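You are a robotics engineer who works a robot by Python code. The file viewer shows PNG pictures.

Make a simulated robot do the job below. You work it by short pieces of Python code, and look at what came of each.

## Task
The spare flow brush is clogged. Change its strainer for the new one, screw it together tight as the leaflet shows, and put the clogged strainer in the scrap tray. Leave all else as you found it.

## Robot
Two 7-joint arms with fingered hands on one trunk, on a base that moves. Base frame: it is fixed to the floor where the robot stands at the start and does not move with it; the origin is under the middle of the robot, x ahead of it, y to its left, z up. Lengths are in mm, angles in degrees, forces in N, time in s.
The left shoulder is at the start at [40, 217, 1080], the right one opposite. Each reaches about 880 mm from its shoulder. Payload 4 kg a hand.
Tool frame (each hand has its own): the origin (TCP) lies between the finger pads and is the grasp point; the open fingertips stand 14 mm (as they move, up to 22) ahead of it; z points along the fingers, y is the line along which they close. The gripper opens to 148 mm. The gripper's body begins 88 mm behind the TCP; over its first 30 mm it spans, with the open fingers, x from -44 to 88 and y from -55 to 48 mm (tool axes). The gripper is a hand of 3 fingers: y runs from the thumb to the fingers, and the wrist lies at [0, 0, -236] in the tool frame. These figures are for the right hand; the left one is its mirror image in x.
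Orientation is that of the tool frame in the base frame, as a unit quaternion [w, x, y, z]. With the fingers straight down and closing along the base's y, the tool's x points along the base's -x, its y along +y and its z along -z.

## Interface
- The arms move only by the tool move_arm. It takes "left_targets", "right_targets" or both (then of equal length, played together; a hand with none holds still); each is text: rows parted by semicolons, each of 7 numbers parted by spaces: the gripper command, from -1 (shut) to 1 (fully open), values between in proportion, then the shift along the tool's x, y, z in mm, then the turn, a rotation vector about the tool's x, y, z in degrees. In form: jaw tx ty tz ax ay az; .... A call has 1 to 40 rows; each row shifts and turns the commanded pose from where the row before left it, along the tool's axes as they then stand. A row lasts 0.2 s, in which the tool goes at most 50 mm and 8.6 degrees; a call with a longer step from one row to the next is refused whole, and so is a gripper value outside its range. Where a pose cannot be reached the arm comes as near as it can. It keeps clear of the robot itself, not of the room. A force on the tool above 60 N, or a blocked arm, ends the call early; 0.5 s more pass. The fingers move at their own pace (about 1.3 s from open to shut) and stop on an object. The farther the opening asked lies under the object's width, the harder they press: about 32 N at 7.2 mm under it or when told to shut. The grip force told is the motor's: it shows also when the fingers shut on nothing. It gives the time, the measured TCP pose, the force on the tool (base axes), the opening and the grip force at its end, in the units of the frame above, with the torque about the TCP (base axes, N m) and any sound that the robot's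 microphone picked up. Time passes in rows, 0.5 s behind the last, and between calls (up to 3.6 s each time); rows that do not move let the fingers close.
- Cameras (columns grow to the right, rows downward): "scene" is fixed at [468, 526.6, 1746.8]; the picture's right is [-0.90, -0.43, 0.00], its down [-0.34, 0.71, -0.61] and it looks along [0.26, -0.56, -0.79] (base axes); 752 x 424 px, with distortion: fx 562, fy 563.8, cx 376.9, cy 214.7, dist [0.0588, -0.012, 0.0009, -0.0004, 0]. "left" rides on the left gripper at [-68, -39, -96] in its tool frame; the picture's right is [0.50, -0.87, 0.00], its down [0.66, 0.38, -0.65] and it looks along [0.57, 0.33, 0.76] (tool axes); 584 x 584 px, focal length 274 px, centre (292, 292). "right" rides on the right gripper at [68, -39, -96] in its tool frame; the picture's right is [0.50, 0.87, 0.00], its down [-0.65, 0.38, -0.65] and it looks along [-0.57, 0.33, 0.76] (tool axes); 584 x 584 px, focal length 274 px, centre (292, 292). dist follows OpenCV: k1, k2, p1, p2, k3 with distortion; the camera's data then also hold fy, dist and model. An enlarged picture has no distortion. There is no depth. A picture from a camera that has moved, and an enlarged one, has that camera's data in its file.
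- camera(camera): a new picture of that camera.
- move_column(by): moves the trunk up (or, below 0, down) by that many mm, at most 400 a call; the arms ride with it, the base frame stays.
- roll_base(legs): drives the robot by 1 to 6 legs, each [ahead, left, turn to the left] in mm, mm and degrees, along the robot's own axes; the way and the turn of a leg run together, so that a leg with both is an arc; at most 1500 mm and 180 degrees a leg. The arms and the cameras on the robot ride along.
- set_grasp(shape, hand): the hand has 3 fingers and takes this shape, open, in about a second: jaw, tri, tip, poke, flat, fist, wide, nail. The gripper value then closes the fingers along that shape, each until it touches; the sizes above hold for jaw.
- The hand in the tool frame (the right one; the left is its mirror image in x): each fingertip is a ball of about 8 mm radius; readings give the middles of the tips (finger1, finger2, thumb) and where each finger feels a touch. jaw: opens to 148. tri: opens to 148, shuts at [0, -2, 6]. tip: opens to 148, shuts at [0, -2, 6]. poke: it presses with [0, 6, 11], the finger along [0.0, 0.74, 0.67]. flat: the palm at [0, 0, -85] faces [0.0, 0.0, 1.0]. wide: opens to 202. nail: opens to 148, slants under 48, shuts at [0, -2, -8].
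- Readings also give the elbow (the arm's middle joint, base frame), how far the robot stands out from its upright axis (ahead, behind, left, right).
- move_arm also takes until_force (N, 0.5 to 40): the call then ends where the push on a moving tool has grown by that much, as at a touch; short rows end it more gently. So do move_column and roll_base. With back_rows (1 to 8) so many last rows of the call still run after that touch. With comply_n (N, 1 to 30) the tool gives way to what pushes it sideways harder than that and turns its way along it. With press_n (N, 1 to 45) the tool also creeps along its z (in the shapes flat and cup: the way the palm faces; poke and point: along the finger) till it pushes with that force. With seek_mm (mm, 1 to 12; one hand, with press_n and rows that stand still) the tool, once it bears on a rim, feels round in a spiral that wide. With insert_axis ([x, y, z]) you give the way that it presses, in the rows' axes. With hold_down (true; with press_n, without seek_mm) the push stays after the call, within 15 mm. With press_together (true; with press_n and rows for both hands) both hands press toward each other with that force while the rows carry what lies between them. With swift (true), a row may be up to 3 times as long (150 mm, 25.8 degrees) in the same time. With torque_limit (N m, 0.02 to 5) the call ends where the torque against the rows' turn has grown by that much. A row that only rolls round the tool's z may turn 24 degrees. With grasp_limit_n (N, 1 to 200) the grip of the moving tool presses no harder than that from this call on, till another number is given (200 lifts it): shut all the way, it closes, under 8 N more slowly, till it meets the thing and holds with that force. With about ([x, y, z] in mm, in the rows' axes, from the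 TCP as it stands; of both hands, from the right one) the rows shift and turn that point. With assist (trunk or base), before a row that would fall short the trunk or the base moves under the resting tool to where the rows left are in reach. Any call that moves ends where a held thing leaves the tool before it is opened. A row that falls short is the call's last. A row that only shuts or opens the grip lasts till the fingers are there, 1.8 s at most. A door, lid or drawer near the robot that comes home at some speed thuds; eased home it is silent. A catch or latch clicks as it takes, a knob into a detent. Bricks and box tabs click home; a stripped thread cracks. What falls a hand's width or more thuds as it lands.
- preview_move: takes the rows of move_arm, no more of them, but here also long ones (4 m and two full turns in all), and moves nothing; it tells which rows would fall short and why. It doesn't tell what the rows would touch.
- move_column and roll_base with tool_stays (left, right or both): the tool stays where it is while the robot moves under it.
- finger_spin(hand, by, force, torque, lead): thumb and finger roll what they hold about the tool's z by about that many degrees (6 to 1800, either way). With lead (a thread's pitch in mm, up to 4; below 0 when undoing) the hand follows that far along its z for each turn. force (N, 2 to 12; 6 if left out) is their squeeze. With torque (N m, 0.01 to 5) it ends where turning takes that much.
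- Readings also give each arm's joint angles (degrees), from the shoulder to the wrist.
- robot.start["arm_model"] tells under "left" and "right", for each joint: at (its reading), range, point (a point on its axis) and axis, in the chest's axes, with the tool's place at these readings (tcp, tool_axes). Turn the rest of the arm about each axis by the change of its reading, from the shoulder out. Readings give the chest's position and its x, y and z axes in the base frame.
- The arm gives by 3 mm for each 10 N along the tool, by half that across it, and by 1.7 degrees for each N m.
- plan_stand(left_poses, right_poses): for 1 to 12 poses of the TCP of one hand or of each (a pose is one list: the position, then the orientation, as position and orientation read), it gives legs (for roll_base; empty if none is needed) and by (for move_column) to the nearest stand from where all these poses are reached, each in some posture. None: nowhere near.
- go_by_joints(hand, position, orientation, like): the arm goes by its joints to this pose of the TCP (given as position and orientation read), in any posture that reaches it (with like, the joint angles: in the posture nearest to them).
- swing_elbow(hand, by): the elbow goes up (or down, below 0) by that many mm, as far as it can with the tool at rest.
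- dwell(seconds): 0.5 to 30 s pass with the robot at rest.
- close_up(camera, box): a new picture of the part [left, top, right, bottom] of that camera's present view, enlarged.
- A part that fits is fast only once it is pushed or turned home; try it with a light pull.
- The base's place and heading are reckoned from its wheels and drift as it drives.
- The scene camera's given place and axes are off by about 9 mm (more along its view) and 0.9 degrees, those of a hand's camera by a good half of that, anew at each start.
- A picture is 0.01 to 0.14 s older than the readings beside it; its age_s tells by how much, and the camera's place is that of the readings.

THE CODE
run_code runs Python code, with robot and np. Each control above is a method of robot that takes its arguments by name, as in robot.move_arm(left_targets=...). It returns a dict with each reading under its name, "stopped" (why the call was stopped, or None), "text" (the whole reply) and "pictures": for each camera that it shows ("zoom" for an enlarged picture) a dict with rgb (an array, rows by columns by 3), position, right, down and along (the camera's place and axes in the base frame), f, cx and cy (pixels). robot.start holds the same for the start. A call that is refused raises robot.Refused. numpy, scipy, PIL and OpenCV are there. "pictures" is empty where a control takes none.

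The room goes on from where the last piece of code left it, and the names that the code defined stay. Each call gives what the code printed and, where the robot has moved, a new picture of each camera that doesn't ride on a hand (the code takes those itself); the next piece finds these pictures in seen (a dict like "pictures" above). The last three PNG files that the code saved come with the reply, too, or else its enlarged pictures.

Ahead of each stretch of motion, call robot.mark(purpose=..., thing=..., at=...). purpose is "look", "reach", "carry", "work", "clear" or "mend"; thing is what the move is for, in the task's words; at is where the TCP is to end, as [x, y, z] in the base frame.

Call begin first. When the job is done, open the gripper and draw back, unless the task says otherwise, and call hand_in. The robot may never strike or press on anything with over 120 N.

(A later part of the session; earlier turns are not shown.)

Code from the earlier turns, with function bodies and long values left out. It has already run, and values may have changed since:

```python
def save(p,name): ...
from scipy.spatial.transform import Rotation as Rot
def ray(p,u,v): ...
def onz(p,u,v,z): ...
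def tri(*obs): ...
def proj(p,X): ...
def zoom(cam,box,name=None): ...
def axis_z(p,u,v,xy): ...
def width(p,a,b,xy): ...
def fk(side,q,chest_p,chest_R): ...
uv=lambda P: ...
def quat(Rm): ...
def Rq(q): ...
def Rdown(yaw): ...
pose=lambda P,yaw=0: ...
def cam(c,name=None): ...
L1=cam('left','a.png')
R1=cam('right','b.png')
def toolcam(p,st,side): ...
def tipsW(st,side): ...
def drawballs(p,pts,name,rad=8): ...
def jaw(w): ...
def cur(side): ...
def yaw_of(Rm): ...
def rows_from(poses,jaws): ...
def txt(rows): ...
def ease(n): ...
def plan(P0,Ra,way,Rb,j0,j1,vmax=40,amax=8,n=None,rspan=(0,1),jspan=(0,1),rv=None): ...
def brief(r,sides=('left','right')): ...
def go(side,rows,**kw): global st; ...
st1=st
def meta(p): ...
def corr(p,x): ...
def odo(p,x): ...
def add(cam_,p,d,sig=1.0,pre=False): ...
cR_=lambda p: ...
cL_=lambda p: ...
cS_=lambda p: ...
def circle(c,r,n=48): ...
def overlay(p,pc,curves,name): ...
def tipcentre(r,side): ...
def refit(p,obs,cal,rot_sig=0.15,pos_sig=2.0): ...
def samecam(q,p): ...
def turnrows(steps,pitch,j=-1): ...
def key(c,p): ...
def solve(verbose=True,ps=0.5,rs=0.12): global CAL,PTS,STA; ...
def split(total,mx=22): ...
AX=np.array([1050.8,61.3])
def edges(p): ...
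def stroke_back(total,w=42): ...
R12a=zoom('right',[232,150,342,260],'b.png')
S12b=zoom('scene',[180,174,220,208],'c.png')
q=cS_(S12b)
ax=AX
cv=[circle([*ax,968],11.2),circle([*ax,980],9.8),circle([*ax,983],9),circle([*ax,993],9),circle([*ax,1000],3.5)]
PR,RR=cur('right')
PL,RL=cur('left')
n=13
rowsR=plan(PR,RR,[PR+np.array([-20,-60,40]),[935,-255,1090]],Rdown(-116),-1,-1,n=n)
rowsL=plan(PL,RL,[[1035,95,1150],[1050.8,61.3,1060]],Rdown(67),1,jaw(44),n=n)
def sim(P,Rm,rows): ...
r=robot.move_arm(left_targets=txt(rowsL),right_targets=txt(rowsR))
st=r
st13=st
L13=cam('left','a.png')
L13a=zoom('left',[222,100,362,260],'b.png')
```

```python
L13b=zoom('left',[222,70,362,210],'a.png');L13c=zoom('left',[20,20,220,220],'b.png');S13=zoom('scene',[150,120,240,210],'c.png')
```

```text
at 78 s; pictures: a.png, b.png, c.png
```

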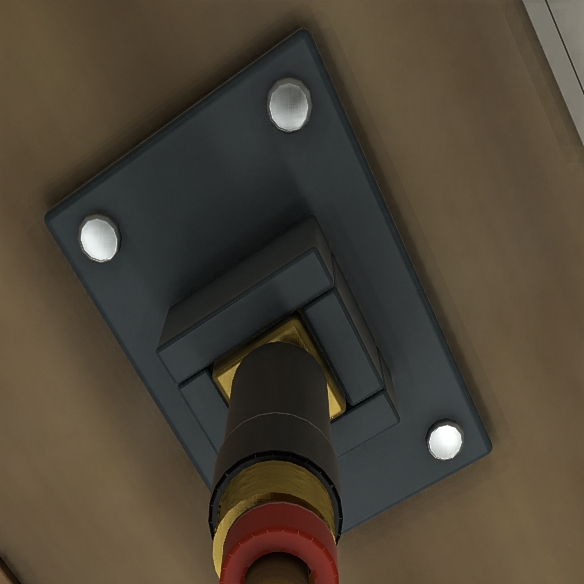

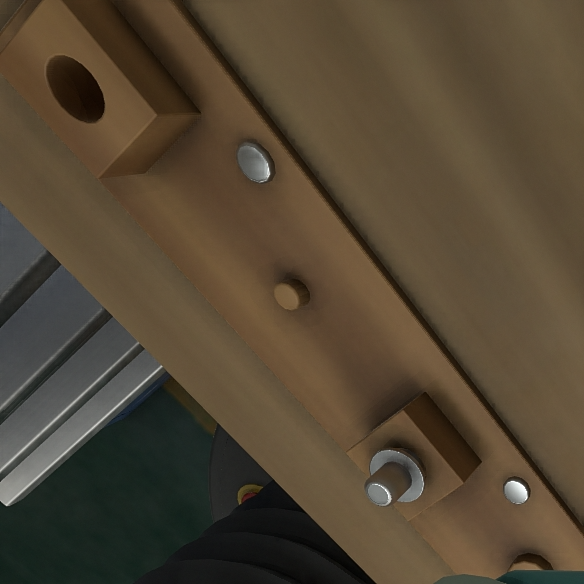

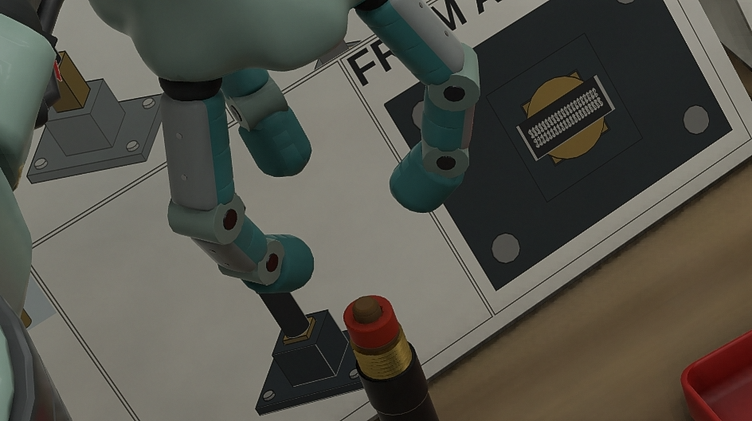

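```python
add('L',L13b,{'sBL':(289.5,105),'sFL':(98.5,238.5),'sBR':(445,441)},1.5)
add('L',L13c,{'hole':(76,89.5),'bs2':(253.5,162.5),'speg':(287.5,296),'stem':(378.5,493.5),'bs1':(515.5,491.5)},1.2)
add('L',L13a,{'ring':(281,402)},2)
add('S',S12b,{'ring':(297,163)},3,True)
add('R',R12a,{'ring':(302,458),'sFR':(58,96),'sBL':(563,89)},2.5)
solve(2)
T=tipsW(st13,'left')
zz=zoom('left',[180,190,400,380]);q=cL_(zz);drawballs(q,T,'a.png')
q=cS_(S13);drawballs(q,T,'b.png')
```

```text
cost 20.588029508917632 131
R [-0.52 -0.09 -0.3   2.84 -3.59 -6.14] [0.11 0.12 0.14 0.57 1.13 1.28]
L [-0.18  0.11 -0.13  0.71  2.74  0.69] [0.19 0.2  0.17 1.21 1.39 1.46]
S [ 0.31  0.1   0.68 -0.16 -1.67 -5.29] [0.19 0.22 0.28 3.84 3.62 3.59]
odo [ 5.93 -0.92 -0.53] [3.05 3.21 0.28]
bpeg [931.5  100.92 861.78] [0.53 0.55 1.79]
bs1 [959.57 120.87 856.52] [0.47 0.48 1.8 ]
bs2 [1003.68  224.16  856.52] [0.58 0.62 1.8 ]
hole [998.48 257.92 875.99] [0.65 0.7  1.8 ]
ring [1051.27   60.81  993.23] [0.52 0.6  1.74]
sBL [1089.63   88.44  858.53] [0.39 0.37 1.8 ]
sBR [1058.12   14.79  858.56] [0.39 0.41 1.8 ]
sFL [1043.63  108.09  858.56] [0.38 0.38 1.8 ]
sFR [1012.09   34.33  858.55] [0.39 0.4  1.8 ]
speg [976.04 205.28 861.09] [0.57 0.6  1.81]
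stem [954.16 153.65 900.08] [0.5  0.52 1.72]
['L', 1004.8, 239.8, 1282.9] [ 0.05  0.01 -0.   -0.01 -0.1  -0.11]
['L', 1113.9, 106.9, 1157.8] [-0.07  0.   -0.01  0.03  0.18  0.13]
['R', 282.4, -191.4, 1256.0] [-0.06 -0.01  0.   -0.02  0.06 -0.02]
['R', 754.1, -67.0, 1335.5] [-0.03  0.02  0.    0.02  0.08 -0.09]
['R', 980.4, 27.2, 1087.0] [ 0.01  0.06  0.01  0.22  0.   -0.18]
['R', 983.8, 25.2, 1085.6] [-0.06 -0.11 -0.02 -0.34  0.02  0.51]
['R', 986.9, 108.0, 1087.6] [ 0.01 -0.06 -0.02 -0.27 -0.05 -0.05]
['R', 987.5, 102.0, 1188.5] [ 0.07 -0.04 -0.01 -0.12 -0.22  0.  ]
['R', 988.8, 103.7, 1087.6] [-0.    0.12  0.05  0.49  0.04 -0.18]
['R', 1006.8, 125.7, 1142.4] [-0.   -0.01 -0.03 -0.03 -0.08 -0.01]
['R', 1121.1, 92.9, 1090.5] [ 0.    0.03 -0.03  0.14  0.06 -0.15]
centre [1050.87   61.41  858.55]
at 78 s; pictures: a.png, b.png
```

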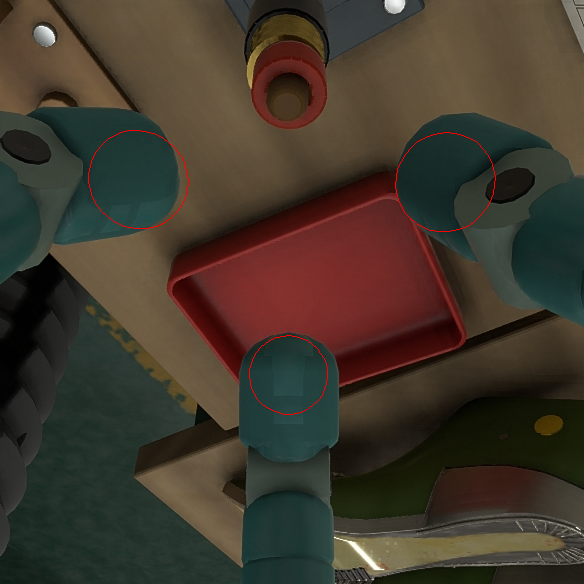

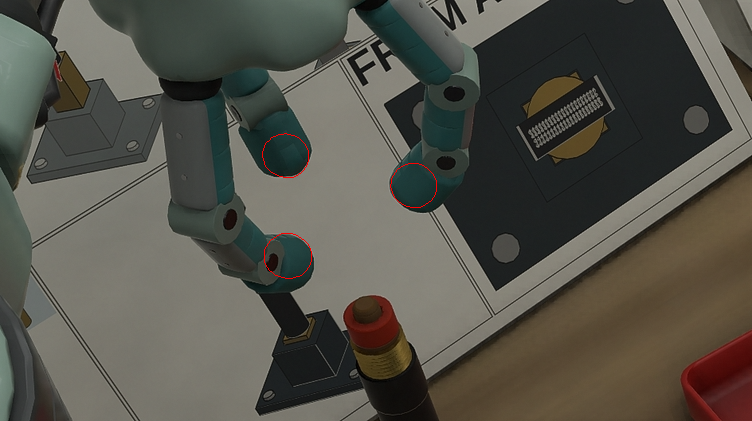

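```python
P,Ra=cur('left')
robot.mark(purpose='reach',thing='red ring on the clogged strainer',at=[1051.2,61,996])
rows=plan(P,Ra,[[1051.2,61,1030],[1051.2,61,996]],Rdown(67),jaw(44),jaw(28),vmax=18)
go('left',rows);st14=st
L14a=zoom('left',[232,190,352,310],'a.png');S14=zoom('scene',[170,165,230,215],'b.png')
T=tipsW(st,'left');drawballs(cL_(L14a),T,'a.png');drawballs(cS_(S14),T,'b.png')
Pr=PTS['ring'];print(proj(cL_(L14a),Pr))
```

```text
t 79.9 stopped None
left [1051.8, 62.6, 996.7] yaw 67.0 z [0.0017, 0.0011, -1.0] F [0.1, -0.5, -0.5] T [-0.01, -0.03, 0.0] w 27.6 g 0.0
  tips [[-18.1, 10.8, 6.5], [19.0, 10.8, 5.2], [0.1, -22.7, 6.3]] q [96.4, 5.8, -86.5, 69.9, -125.6, 118.1, 11.5]
  > right_touch: [[10.1, 7.2, 5.7], [-14.7, 7.5, 5.7], [-1.9, -9.7, 5.8]]
  > left joints allow a turn about the tool's z of: [190.0, -180.0]
[293.25 419.66]
at 80 s; pictures: scene, a.png, b.png
```

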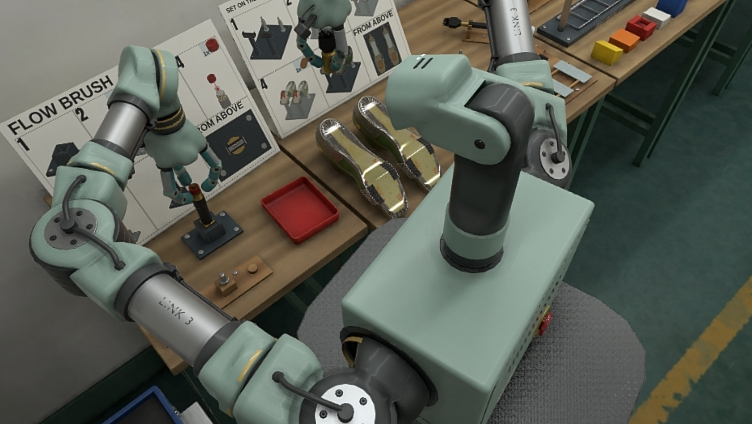

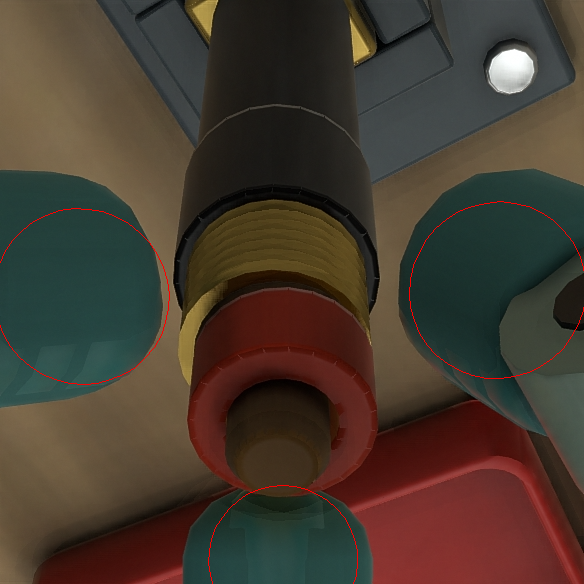

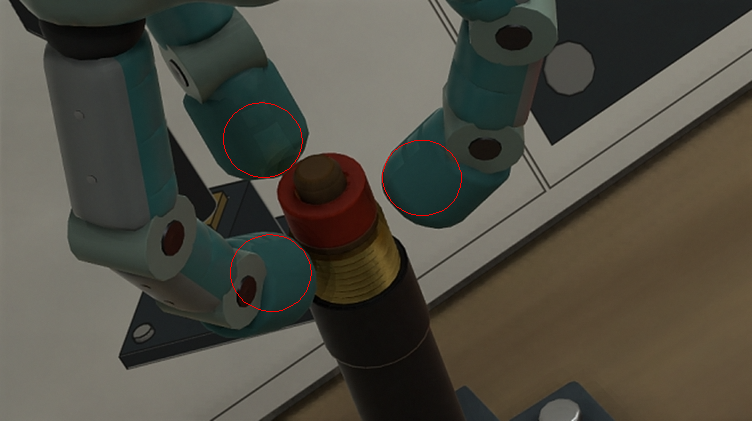

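```python
go('left',[[-1,0,0,0,0,0,0]]*2,grasp_limit_n=4);print(tipcentre(st,'left'));st15=st
L15a=zoom('left',[232,190,352,310],'a.png');S15=zoom('scene',[170,165,230,215],'b.png')
```

```text
t 81.4 stopped None
left [1052.0, 60.4, 996.3] yaw 67.0 z [0.0017, 0.0011, -1.0] F [0.6, -0.8, -0.4] T [0.0, 0.02, -0.02] w 12.2 g 4.6
  tips [[-12.9, 7.1, 6.1], [13.5, 7.4, 6.2], [-0.1, -13.2, 6.5]] q [96.4, 5.7, -86.5, 69.7, -125.6, 118.1, 11.5]
  > left_mean force: [-0.03, 0.04, 0.31]
  > left_touch: [[-7.2, 6.0, 5.2], [9.3, 4.7, 5.5], [0.6, -6.6, 5.8]]
  > right_mean force: [0.11, 0.07, -0.77]
  > right_touch: [[10.1, 6.7, 6.0], [-13.4, 6.7, 6.6], [-1.7, -10.5, 5.6]]
  > left joints allow a turn about the tool's z of: [190.0, -180.0]
(array([0.37, 1.28]), np.float64(14.488013445450898), array([1050.69,   60.57,  990.03]))
at 81 s; pictures: scene, a.png, b.png
```

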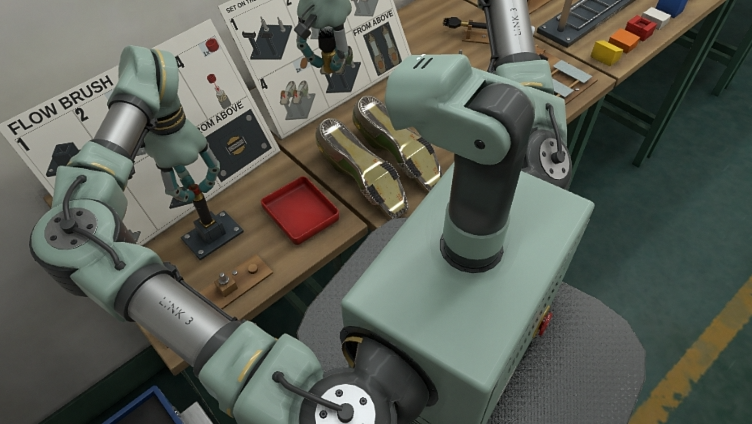

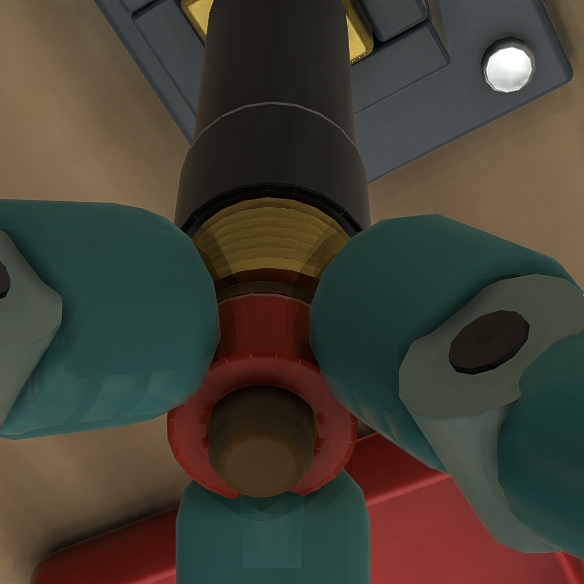

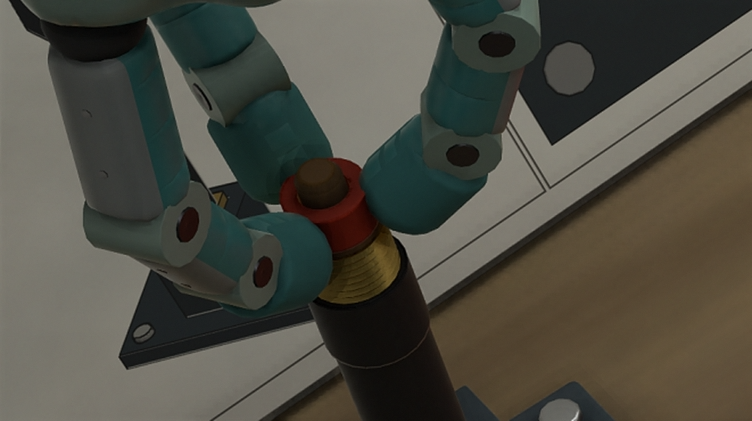

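```python
print(L14a['position'],L15a['position'],toolcam(L14a,st14,'left')[0],toolcam(L15a,st15,'left')[0])
robot.mark(purpose='carry',thing='red ring',at=[976,205.3,870])
go('left',[[-1,0,0,-z,0,0,0] for z in(2,4,6,8,8,6)]);st16=st;print(tipcentre(st,'left'))
L16a=zoom('left',[232,190,352,310],'a.png');S16=zoom('scene',[165,155,225,205],'b.png')
```

```text
[1115.1  110.5 1093.8] [1115.5  109.8 1094.1] [-68.99 -39.66 -96.94] [-70.45 -39.26 -97.64]
t 83.0 stopped None
left [1049.9, 62.2, 1030.4] yaw 67.0 z [0.0017, 0.0011, -1.0] F [-1.1, -0.4, -0.9] T [-0.04, 0.0, 0.01] w 12.3 g 4.0
  tips [[-12.9, 7.1, 6.1], [13.5, 7.4, 6.2], [-0.1, -13.2, 6.5]] q [100.2, 5.3, -86.7, 68.1, -123.7, 120.5, 9.3]
  > left_touch: [[-6.7, 6.0, 6.4], [9.4, 5.7, 5.6], [0.4, -6.3, 5.8]]
  > right_touch: [[9.7, 6.6, 5.8], [-14.0, 8.1, 6.1], [-2.2, -10.1, 5.8]]
  > left joints allow a turn about the tool's z of: [180.0, -180.0]
(array([0.37, 1.28]), np.float64(14.488013445450898), array([1048.59,   62.37, 1024.13]))
at 83 s; pictures: scene, a.png, b.png
```

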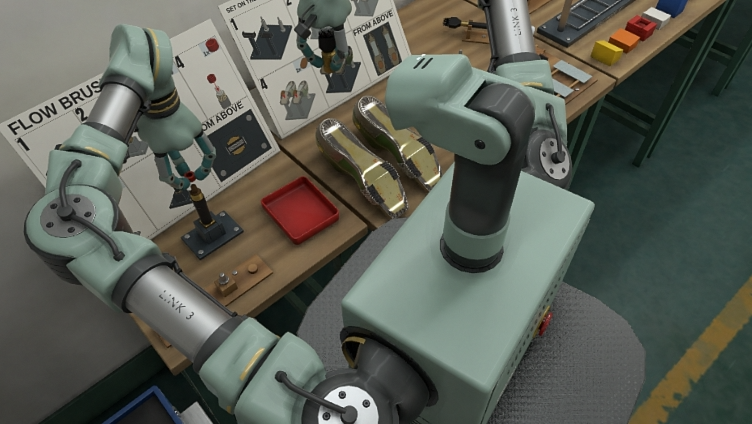

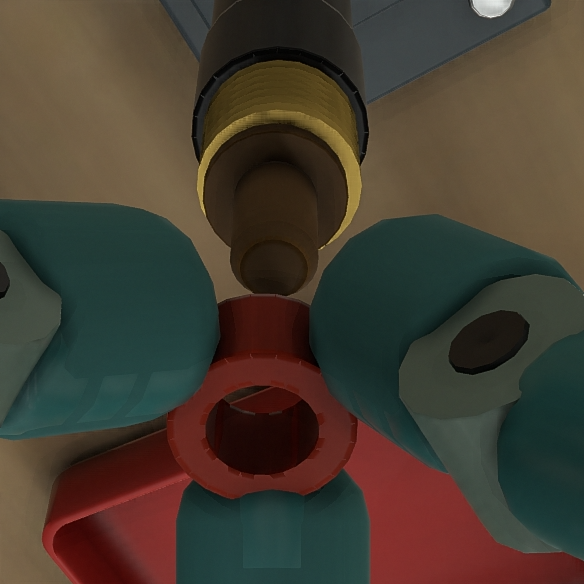

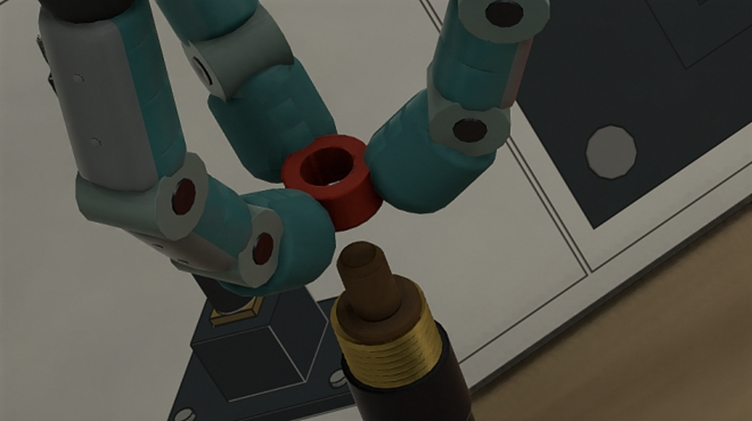

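```python
def nominal(side):
    s_=-1 if side=='left' else 1
    src=toolcam(L1,st1,'left')[1] if side=='left' else toolcam(R1,st1,'right')[1]
    return np.array([68.*s_,-39,-96]),src
def tcam(p,side):
    """calibrated camera of picture p, in the tool frame"""
    pos,C=nominal(side);q={'position':pos,'right':C[:,0],'down':C[:,1],'along':C[:,2],'f':p['f'],'cx':p['cx'],'cy':p['cy'],'rgb':p.get('rgb')}
    return corr(q,CAL['L' if side=='left' else 'R'])
print(nominal('left'),toolcam(L13,st13,'left'),toolcam(L16a,st16,'left'))
q=tcam(L16a,'left')
for z in(0,1,2,3,4):
    print(z,onz(q,262,429,z),np.linalg.norm(onz(q,167,429,z)-onz(q,357,429,z)),np.linalg.norm(onz(q,207,429,z)-onz(q,319,429,z)))
c=onz(q,262,429,2)
overlay(L16a,q,[circle(c,9),circle(c,5.3),circle(c+[0,0,10.5],9),circle(c+[0,0,10.5],5.3)],'a.png')
# tracked commanded poses
TRK={}
def trk_set(side,P,Rm,n): TRK[side]=[np.array(P,float),Rm,n]
def trk_update(side,rows,r,loaded=False):
    P,Rm,n=TRK[side]
    for r_ in rows:
        P=P+Rm@np.array(r_[1:4]);Rm=Rm@Rot.from_rotvec(np.radians(r_[4:7])).as_matrix()
    Pm=np.array(r[side+'_position']);Rmm=Rq(r[side+'_orientation'])
    if r['stopped'] or np.linalg.norm(Pm-P)>6: n=0
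    n=min(n,4);k=1/(n+1)
    print('  trk',side,'pred',P,'innov',Pm-P)
    TRK[side]=[P+k*(Pm-P),Rm@Rot.from_rotvec(k*Rot.from_matrix(Rm.T@Rmm).as_rotvec()).as_matrix(),n+1]
trk_set('left',[1051.2,61.55,1030.35],Rdown(67),4)
def cur(side): return TRK[side][0].copy(),TRK[side][1].copy()
def go(side,rows,**kw):
    global st
    r=robot.move_arm(**{side+'_targets':txt(rows)},**kw); st=r; brief(r,(side,)); trk_update(side,rows,r); return r
```

```text
(array([-68., -39., -96.]), array([[ 0.5 ,  0.66,  0.57],
       [-0.87,  0.38,  0.33],
       [ 0.  , -0.65,  0.76]])) (array([-68.81, -40.27, -96.54]), array([[ 0.5 ,  0.66,  0.57],
       [-0.87,  0.38,  0.33],
       [ 0.  , -0.65,  0.76]])) (array([-68.25, -39.97, -96.74]), array([[ 0.5 ,  0.66,  0.57],
       [-0.87,  0.38,  0.33],
       [ 0.  , -0.65,  0.76]]))
0 [-0.53  1.96  0.  ] 17.619467339875985 10.386202687165053
1 [0.14 2.37 1.  ] 17.800603967459594 10.492977863273543
2 [0.8  2.79 2.  ] 17.981740595043213 10.599753039382026
3 [1.47 3.2  3.  ] 18.162877222626832 10.706528215490515
4 [2.14 3.61 4.  ] 18.34401385021044 10.813303391598993
at 83 s; pictures: a.png
```

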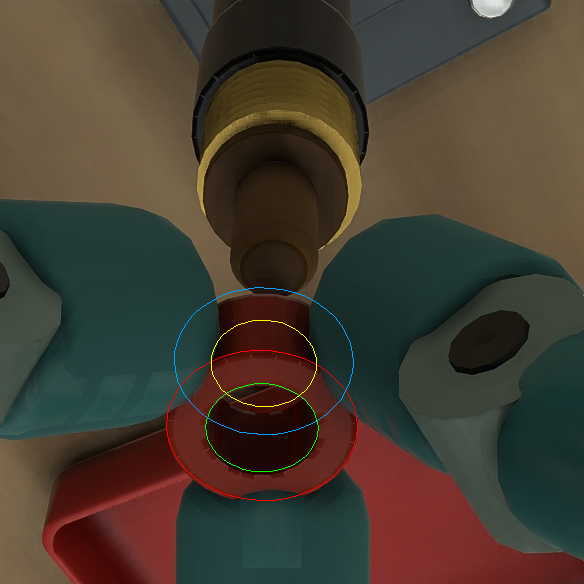

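```python
L16=cam('left');q=tcam(L16,'left')
zz=zoom('left',[50,200,290,400],'a.png');qz=tcam(zz,'left')
S16b=zoom('scene',[150,120,230,200],'b.png')
```

```text
at 83 s; pictures: a.png, b.png
```

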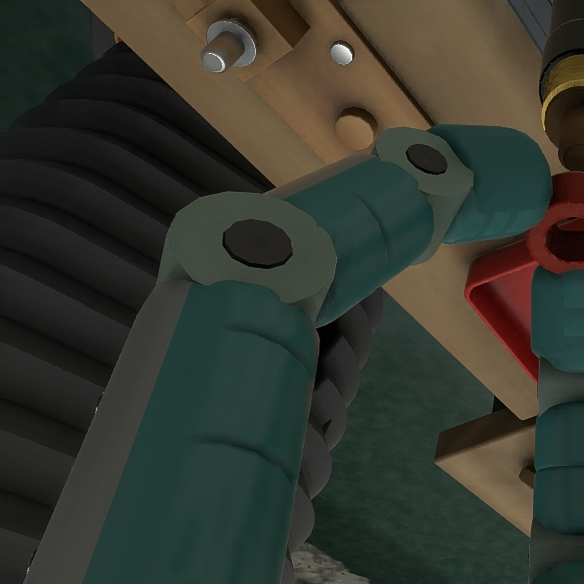

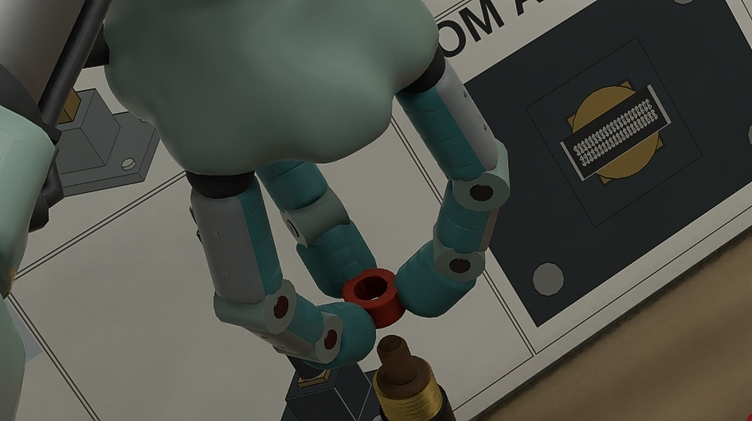

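```python
e=np.array([-0.866,0.5,0]);nn=np.array([-0.5,-0.866,0])
def onplane(q,u,v,off):
    o,d=ray(q,u,v);t=(off-o@nn)/(d@nn);X=o+t*d;return round(float(X@e),1),round(float(X[2]),1)
for nm,(u,v),off in[('hub1',(427,158),9.5),('hub2',(257,243),11),('hub1 out',(385,132),9),('hub1 out2',(405,127),9),('hub2 out',(185,205),10),('hub2 out2',(230,191),10),('mid back',(320,172),7),('tip low',(480,125),5),('tip low2',(440,126),6),('tip end',(552,185),0)]:
    print(nm,onplane(qz,u,v,off))
```

```text
hub1 (32.1, -12.6)
hub2 (45.6, -42.8)
hub1 out (38.9, -10.2)
hub1 out2 (36.6, -6.6)
hub2 out (53.6, -40.4)
hub2 out2 (50.9, -35.8)
mid back (44.1, -22.5)
tip low (24.8, 11.2)
tip low2 (31.5, 3.1)
tip end (7.4, 11.5)
at 83 s; pictures: none, as the robot has not moved
```

```python
P,Ra=cur('left')
rows=plan(P,Ra,[[1010,145,1045],[978,204.7,1010],[978,204.7,950],[978,204.7,890]],Rdown(67),-1,-1,vmax=35)
robot.mark(purpose='carry',thing='red ring',at=[978,204.7,869])
go('left',rows);st17=st
L17=cam('left','a.png');L17a=zoom('left',[232,190,352,310],'b.png')
```

```text
t 86.1 stopped None
left [978.3, 205.2, 891.2] yaw 67.0 z [0.0017, 0.0011, -1.0] F [0.6, 0.0, 0.5] T [0.02, 0.0, -0.05] w 12.3 g 4.3
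  tips [[-12.9, 7.1, 6.1], [13.5, 7.4, 6.2], [-0.1, -13.2, 6.5]] q [81.6, 31.1, -85.0, 109.3, -134.4, 113.7, 27.1]
  > left_touch: [[-6.5, 6.7, 5.8], [8.5, 4.8, 6.3], [2.2, -7.1, 6.3]]
  > right_touch: [[10.0, 6.8, 7.5], [-13.9, 7.5, 6.0], [-2.1, -9.8, 6.6]]
  > left joints allow a turn about the tool's z of: [210.0, -170.0]
  trk left pred [978.  204.7 890. ] innov [0.3 0.5 1.2]
at 86 s; pictures: scene, a.png, b.png
```

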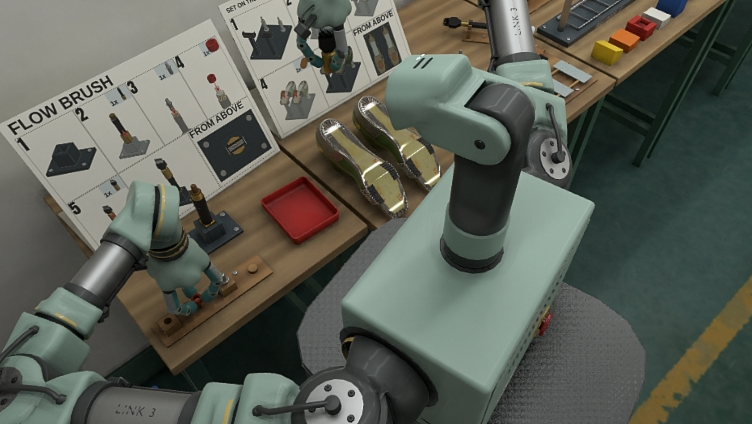

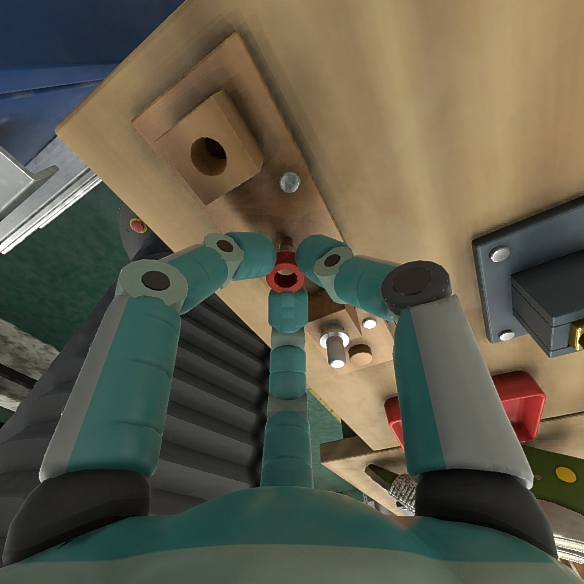

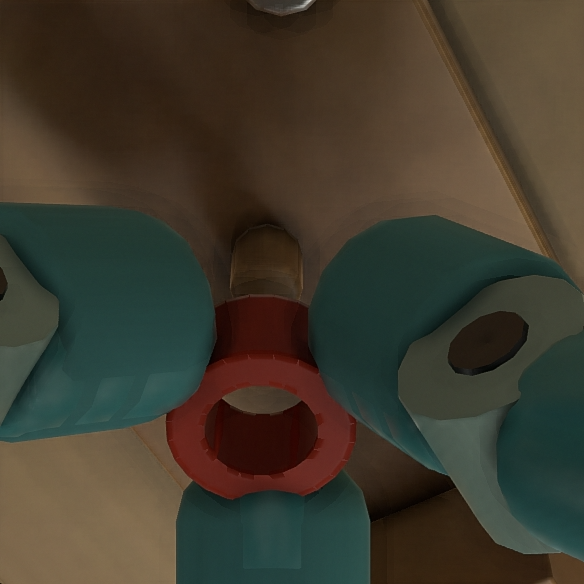

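```python
L17b=zoom('left',[170,110,330,270],'a.png');L17c=zoom('left',[300,220,520,400],'b.png');S17=zoom('scene',[165,270,235,325],'c.png')
```

```text
at 86 s; pictures: a.png, b.png, c.png
```

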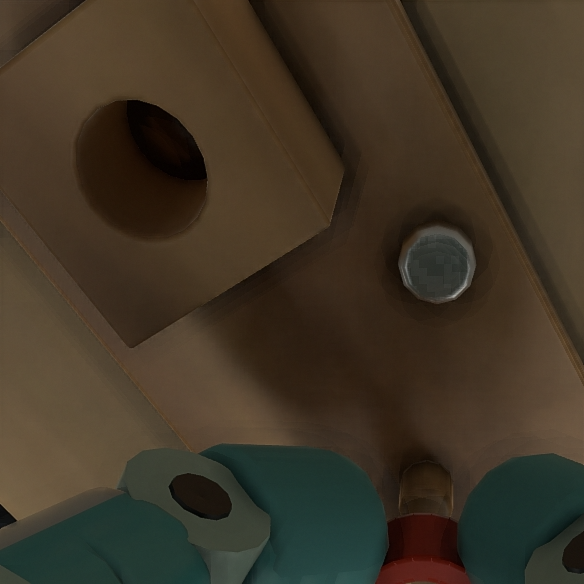

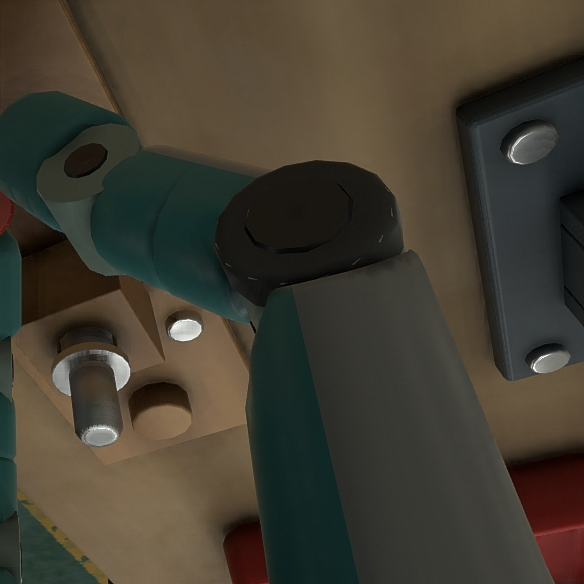

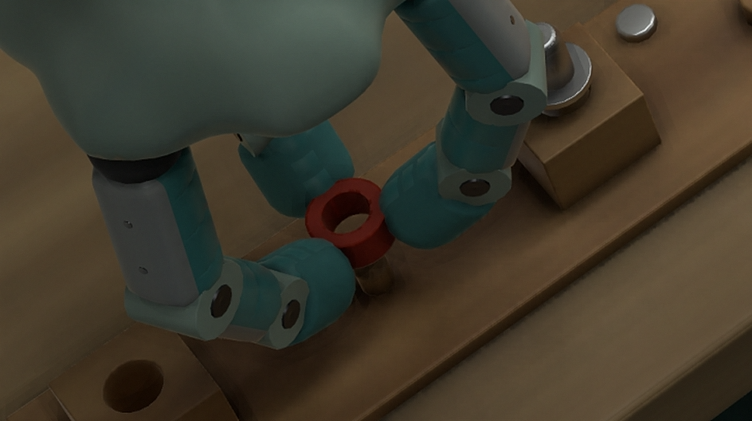

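```python
add('L',L17b,{'hole':(142,170),'bs2':(437,267)},1.5)
add('L',L17c,{'stem':(99,436),'bs1':(184,329),'bpeg':(162,420),'sFL':(532,145),'sFR':(550,361)},1.5)
add('L',L17a,{'speg':(266,293)},3)
add('L',L17a,{'ring17':(261,430)},1.5)
add('S',S17,{'ring17':(345,209),'hole':(133,386),'bs1':(636,20)},1.5,True)
solve(1,ps=0.8,rs=0.15)
def camof(c,p): return corr(p,CAL[c]+STA[key(c,meta(p))])
q=camof('L',L17a);z=PTS['ring17'][2]
print('ring dia',np.linalg.norm(onz(q,166.5,430,z)-onz(q,355.5,430,z)),'offset',PTS['speg']-PTS['ring17'])
s_=PTS['speg'];overlay(L17a,q,[circle(s_,4),circle(s_-[0,0,7],4),circle(PTS['ring17'],9),circle(PTS['ring17']-[0,0,10],9)],'a.png')
```

```text
cost 22.46825457069907 152
R [-0.53 -0.08 -0.31  2.77 -3.04 -6.49] [0.12 0.13 0.15 0.68 1.16 1.3 ]
L [-0.3  -0.01 -0.27  2.14  1.59  0.33] [0.15 0.18 0.15 0.9  1.28 1.33]
S [ 0.39  0.05  0.72 -0.33 -0.52 -3.03] [0.18 0.22 0.28 3.87 3.54 3.43]
odo [ 5.87 -1.12 -0.54] [3.17 3.37 0.28]
bpeg [931.77 100.9  862.47] [0.57 0.61 1.74]
bs1 [959.72 120.68 857.75] [0.54 0.55 1.73]
bs2 [1003.7   223.69  857.76] [0.63 0.63 1.73]
hole [998.6  257.57 876.96] [0.7  0.7  1.74]
ring [1051.65   60.38  993.1 ] [0.57 0.63 1.72]
ring17 [975.99 204.79 887.31] [0.68 0.66 1.74]
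sBL [1089.57   88.37  859.65] [0.5  0.48 1.73]
sBR [1058.16   14.87  859.68] [0.51 0.51 1.73]
sFL [1043.65  107.97  859.69] [0.48 0.47 1.73]
sFR [1012.21   34.35  859.67] [0.49 0.5  1.73]
speg [976.09 204.83 862.53] [0.62 0.63 1.75]
stem [954.32 153.4  901.16] [0.56 0.57 1.67]
centre [1050.9    61.39  859.67]
ring dia 18.14453137841139 offset [  0.1    0.04 -24.78]
at 86 s; pictures: a.png
```

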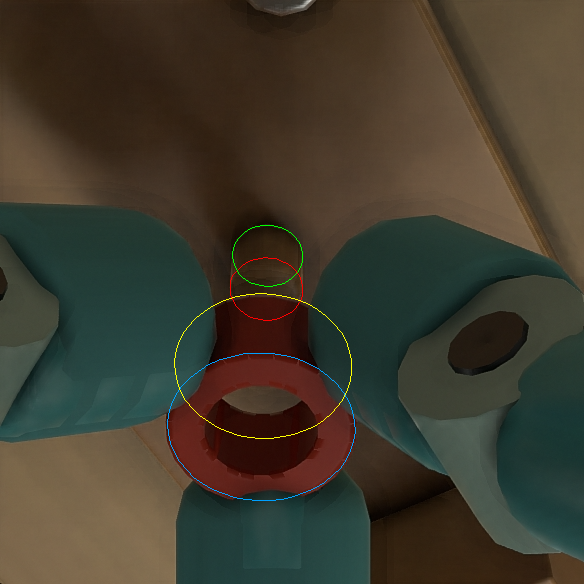

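```python
go('left',[[-1,0,0,z,0,0,0] for z in(4,5,4,3,2,2,1.5,1)],until_force=2.5);st18=st
L18a=zoom('left',[232,190,352,310],'a.png');S18=zoom('scene',[165,270,235,325],'c.png')
```

```text
t 88.2 stopped stopped in row 8 (left hand): the force on the tool changed by as much as was asked; the commanded pose now lies on the row's line, as far along as the tool got
left [978.7, 203.9, 870.5] yaw 67.0 z [0.0017, 0.0011, -1.0] F [0.0, -0.1, 0.1] T [-0.02, -0.04, 0.0] w 12.9 g 3.8
  tips [[-12.9, 7.1, 6.1], [13.5, 7.4, 6.2], [-0.1, -13.2, 6.5]] q [79.6, 30.9, -85.7, 108.7, -135.7, 111.9, 27.7]
  > left_touch: [[-7.5, 6.8, 6.2], [8.6, 4.7, 5.8], [1.2, -7.5, 6.9]]
  > right_touch: [[10.3, 8.1, 6.4], [-13.2, 7.5, 5.9], [-2.1, -10.2, 5.5]]
  > left joints allow a turn about the tool's z of: [210.0, -160.0]
  > stopped in row 8 (left hand): the force on the tool changed by as much as was asked; the commanded pose now lies on the row's line, as far along as the tool got
  trk left pred [978.07 204.8  867.74] innov [ 0.63 -0.9   2.76]
at 88 s; pictures: scene, a.png, c.png
```

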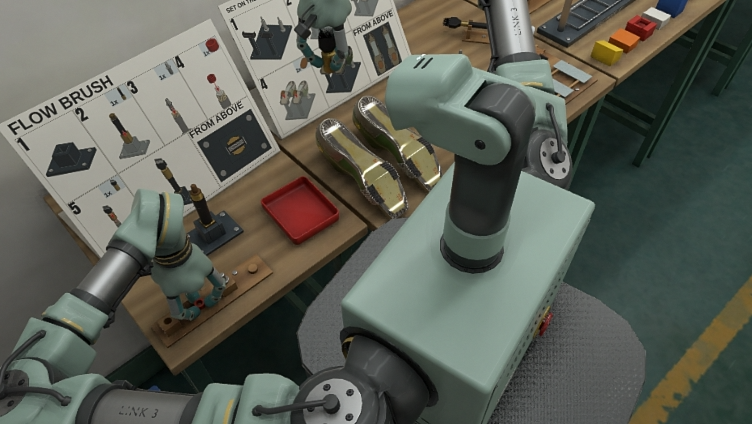

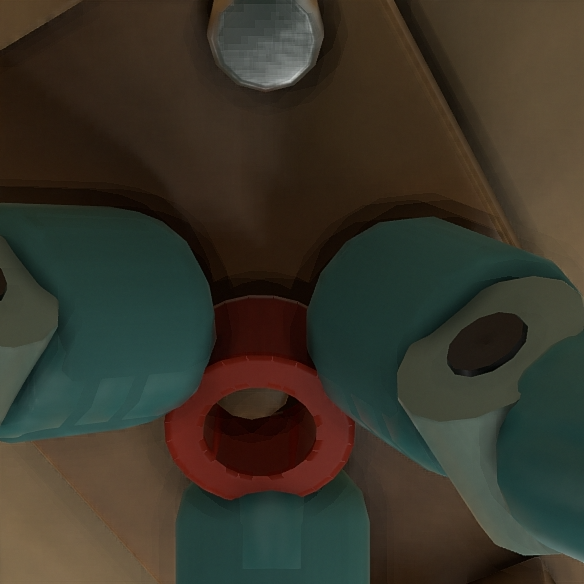

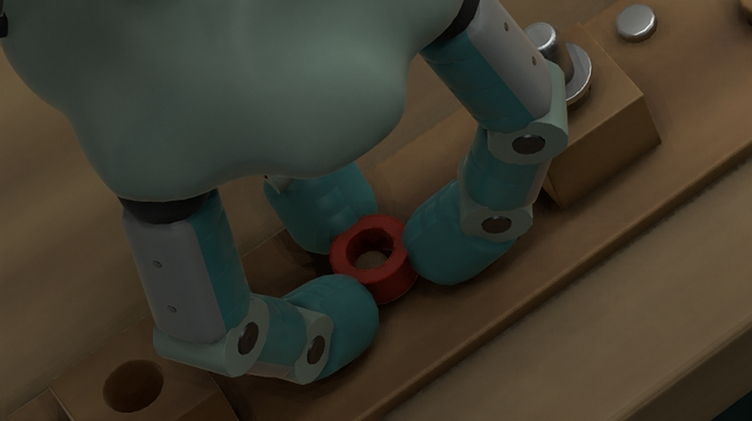

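```python
trk_set('left',[978.3,204.5,870.2],Rdown(67),3)
robot.mark(purpose='clear',thing='red ring',at=[978.3,204.5,900])
go('left',[[jaw(26),0,0,-0.5,0,0,0],[jaw(26),0,0,0,0,0,0],[jaw(26),0,0,0,0,0,0]])
P,Ra=cur('left')
robot.mark(purpose='reach',thing='clogged strainer',at=[1051,61.2,1000])
rows=plan(P,Ra,[[978.3,204.5,960],[980,200,1070],[1051,61.2,1110],[1051,61.2,1060],[1051,61.2,1022]],Rdown(67),jaw(26),jaw(26),vmax=40)
print(sim(P,Ra,rows))
go('left',rows);st19=st
L19=cam('left','a.png');L19a=zoom('left',[232,190,352,310],'b.png');S19=zoom('scene',[165,155,225,205],'c.png')
```

```text
t 89.9 stopped None
left [978.2, 204.1, 871.7] yaw 67.0 z [0.0017, 0.0011, -1.0] F [-0.3, -0.4, -1.1] T [-0.06, 0.01, -0.04] w 24.4 g 0.1
  tips [[-17.7, 9.9, 5.9], [17.6, 11.3, 5.7], [0.6, -20.3, 6.5]] q [79.7, 30.9, -85.7, 108.7, -135.6, 112.0, 27.6]
  > left_mean force: [-0.47, 0.04, -0.11]
  > right_mean force: [0.41, -0.28, -0.61]
  > right_touch: [[10.5, 7.7, 6.2], [-13.2, 7.1, 6.3], [-1.6, -10.3, 5.5]]
  > left joints allow a turn about the tool's z of: [210.0, -160.0]
  trk left pred [978.3 204.5 870.7] innov [-0.1 -0.4  1. ]
[[ 978.3   204.37  881.99]
 [ 978.6   203.75  904.05]
 [ 980.25  200.45  936.93]
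 [ 984.74  191.49  974.18]
 [ 992.58  175.96 1008.58]
 [1003.86  153.71 1037.94]
 [1018.29  125.32 1059.56]
 [1035.21   92.13 1068.31]
 [1048.12   66.83 1054.01]
 [1050.88   61.44 1033.03]
 [1051.     61.2  1022.  ]]
t 93.6 stopped None
left [1051.8, 62.1, 1023.7] yaw 67.0 z [0.0017, 0.0011, -1.0] F [-0.7, 0.3, 0.1] T [-0.02, 0.01, 0.0] w 24.4 g 0.0
  tips [[-17.7, 9.9, 5.9], [18.4, 10.0, 6.1], [0.6, -20.3, 6.5]] q [98.7, 5.5, -85.6, 68.7, -125.6, 121.0, 9.4]
  > right_touch: [[10.5, 8.3, 5.1], [-14.0, 7.7, 5.9], [-3.1, -10.1, 6.4]]
  > left joints allow a turn about the tool's z of: [180.0, -180.0]
  trk left pred [1051.    61.2 1022. ] innov [0.8 0.9 1.7]
at 94 s; pictures: scene, a.png, b.png, c.png
```

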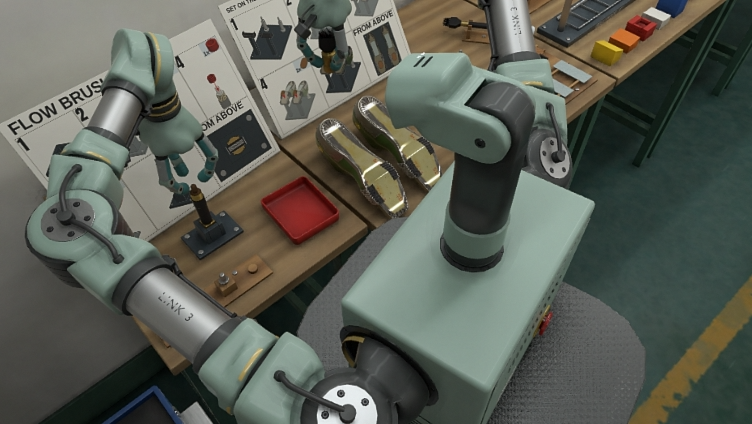

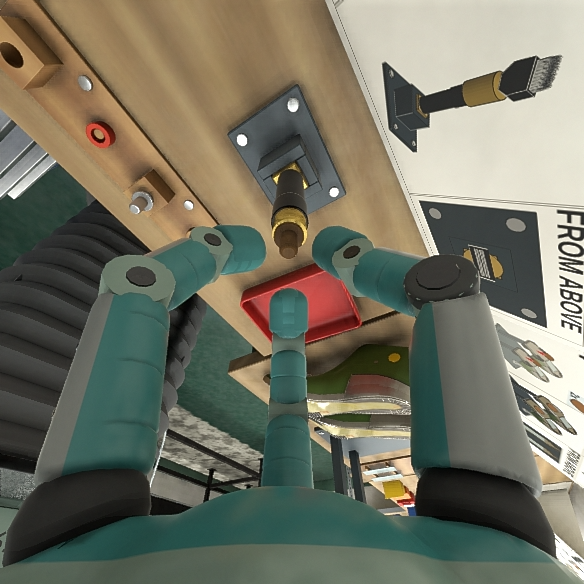

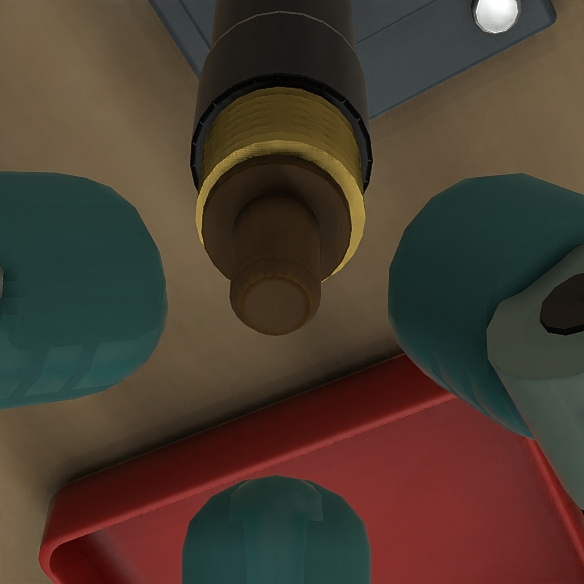

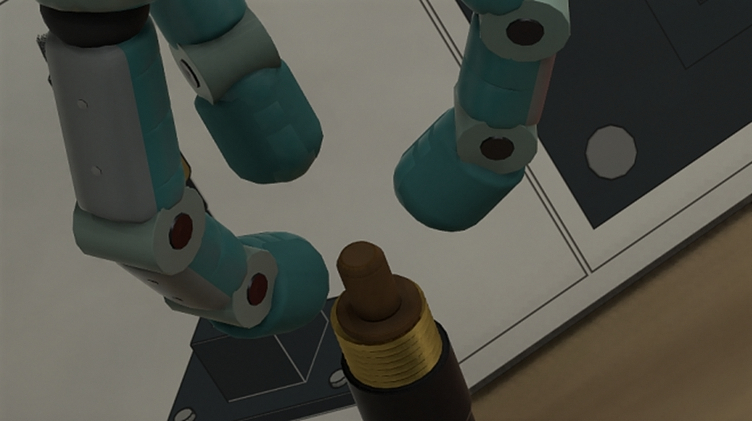

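```python
L19b=zoom('left',[215,80,355,220],'a.png');L19c=zoom('left',[60,60,220,220],'b.png')
X,e_=tri((cL_(L19a),275,305),(cS_(S19),359,256));print(X,e_)
q=tcam(L19a,'left');P,Ra=cur('left');print(P, Ra.T@(X-P), onz(q,275,305,P[2]-X[2]))
print('flange',onz(cL_(L19a),277,221,X[2]-17),np.linalg.norm(onz(cL_(L19a),203,221,X[2]-17)-onz(cL_(L19a),351,221,X[2]-17)))
```

```text
[1049.92   61.53  999.64] [0.18, 0.18]
[1051.16   61.38 1022.34] [ 0.35  1.2  22.7 ] [ 0.54  0.2  22.7 ]
flange [1050.37   61.71  982.64] 17.377260560894683
at 94 s; pictures: a.png, b.png
```

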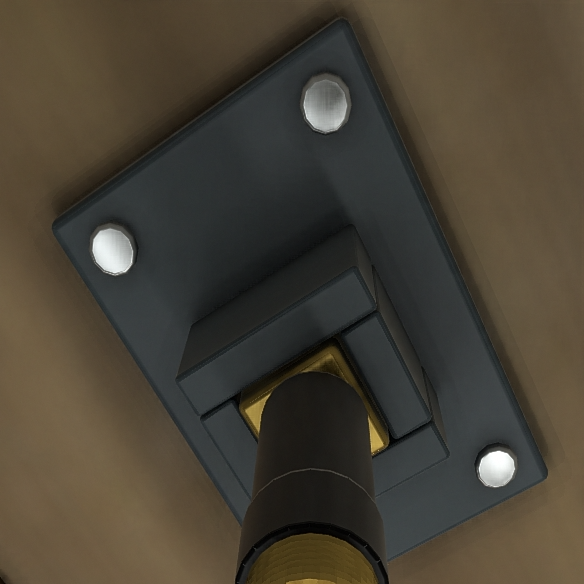

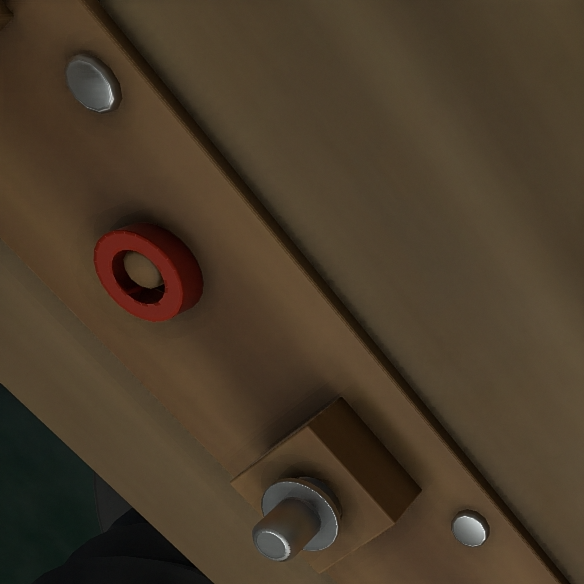

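```python
add('L',L19b,{'sBL':(326,103),'sFL':(112.5,249.5),'sBR':(496,467)},1.5)
add('L',L19c,{'bs2':(92,83),'stem':(271,543),'bs1':(470,528),'ringpeg':(138,274)},1.5)
go('left',[[jaw(22),0.1,0.2,5,0,0,0],[jaw(20),0.2,0.3,8,0,0,0],[jaw(20),0.1,0.2,7,0,0,0],[jaw(20),0,0,3.5,0,0,0],[-1,0,0,0,0,0,0],[-1,0,0,0,0,0,0]],grasp_limit_n=4);st20=st;print(tipcentre(st,'left'))
L20a=zoom('left',[232,190,352,310],'b.png');S20=zoom('scene',[165,155,225,205],'c.png')
```

```text
t 95.9 stopped None
left [1050.1, 62.1, 999.0] yaw 67.0 z [0.0017, 0.0011, -1.0] F [0.8, 0.3, 0.3] T [-0.02, -0.02, 0.03] w 6.1 g 4.3
  tips [[-10.2, 4.7, 5.4], [8.5, 5.0, 6.4], [-0.2, -12.1, 6.2]] q [96.1, 5.8, -85.8, 70.3, -126.5, 118.9, 11.5]
  > left_mean force: [0.04, 0.32, 0.29]
  > left_touch: [[-4.6, 2.0, 5.8], [5.5, 0.7, 6.3], [0.4, -6.4, 5.1]]
  > right_mean force: [0.04, -0.19, -0.73]
  > right_touch: [[10.3, 8.4, 6.2], [-14.2, 8.1, 5.9], [-2.2, -9.6, 6.5]]
  > left joints allow a turn about the tool's z of: [190.0, -180.0]
  trk left pred [1050.37   61.29  998.84] innov [-0.27  0.81  0.16]
(array([-0.76, -1.05]), np.float64(11.059616220604392), array([1051.38,   62.39,  993.  ]))
at 96 s; pictures: scene, b.png, c.png
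```

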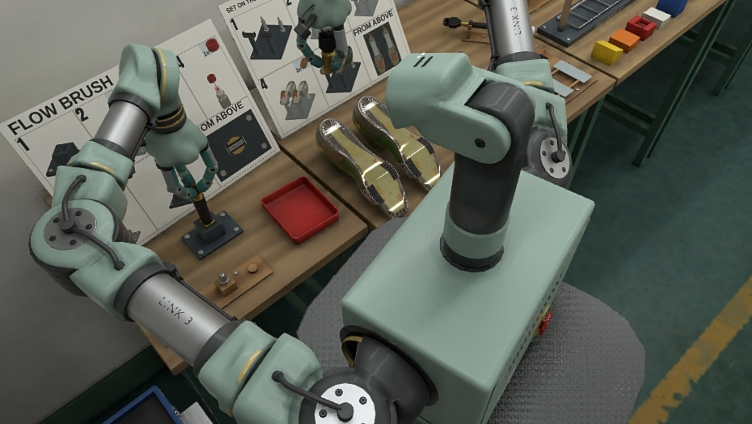

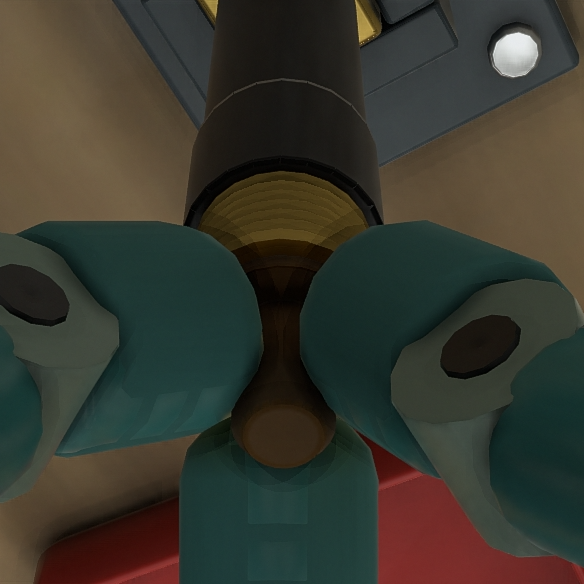

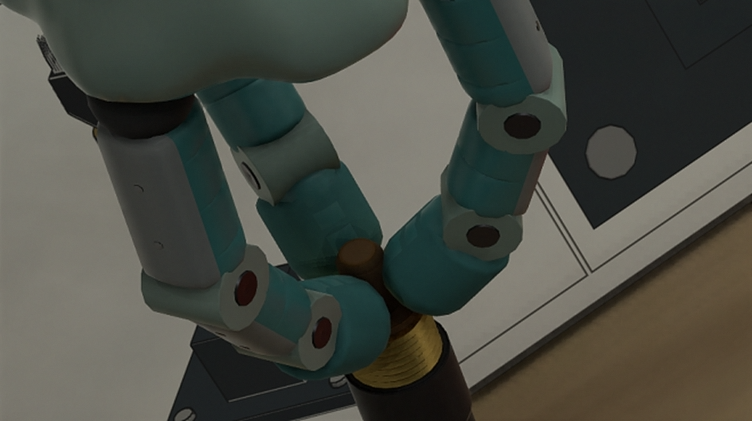

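```python
robot.mark(purpose='carry',thing='clogged strainer',at=[930,-55,890])
P20=cur('left')[0]
go('left',[[-1,0,0,-z,0,0,0] for z in(2,4,6,8,8,8,6,4)]);st21=st;print(tipcentre(st,'left'))
L21=cam('left','a.png');L21a=zoom('left',[232,160,352,310],'b.png');S21=zoom('scene',[160,145,230,205],'c.png')
```

```text
t 98.0 stopped None
left [1050.6, 62.0, 1045.9] yaw 67.0 z [0.0017, 0.0011, -1.0] F [0.2, -0.3, 0.5] T [-0.01, -0.01, 0.02] w 5.8 g 4.1
  tips [[-10.2, 4.7, 5.4], [8.5, 5.0, 6.4], [-0.2, -12.1, 6.2]] q [101.4, 5.0, -86.1, 67.4, -123.8, 122.2, 8.1]
  > left_touch: [[-4.4, 2.2, 6.4], [4.2, 2.9, 5.8], [0.1, -5.7, 5.7]]
  > right_touch: [[9.9, 7.7, 5.5], [-13.7, 7.5, 5.9], [-2.2, -9.5, 6.5]]
  > left joints allow a turn about the tool's z of: [180.0, -180.0]
  trk left pred [1050.29   61.43 1044.87] innov [0.31 0.57 1.03]
(array([-0.76, -1.05]), np.float64(11.059616220604392), array([1051.88,   62.29, 1039.9 ]))
at 98 s; pictures: scene, a.png, b.png, c.png
```

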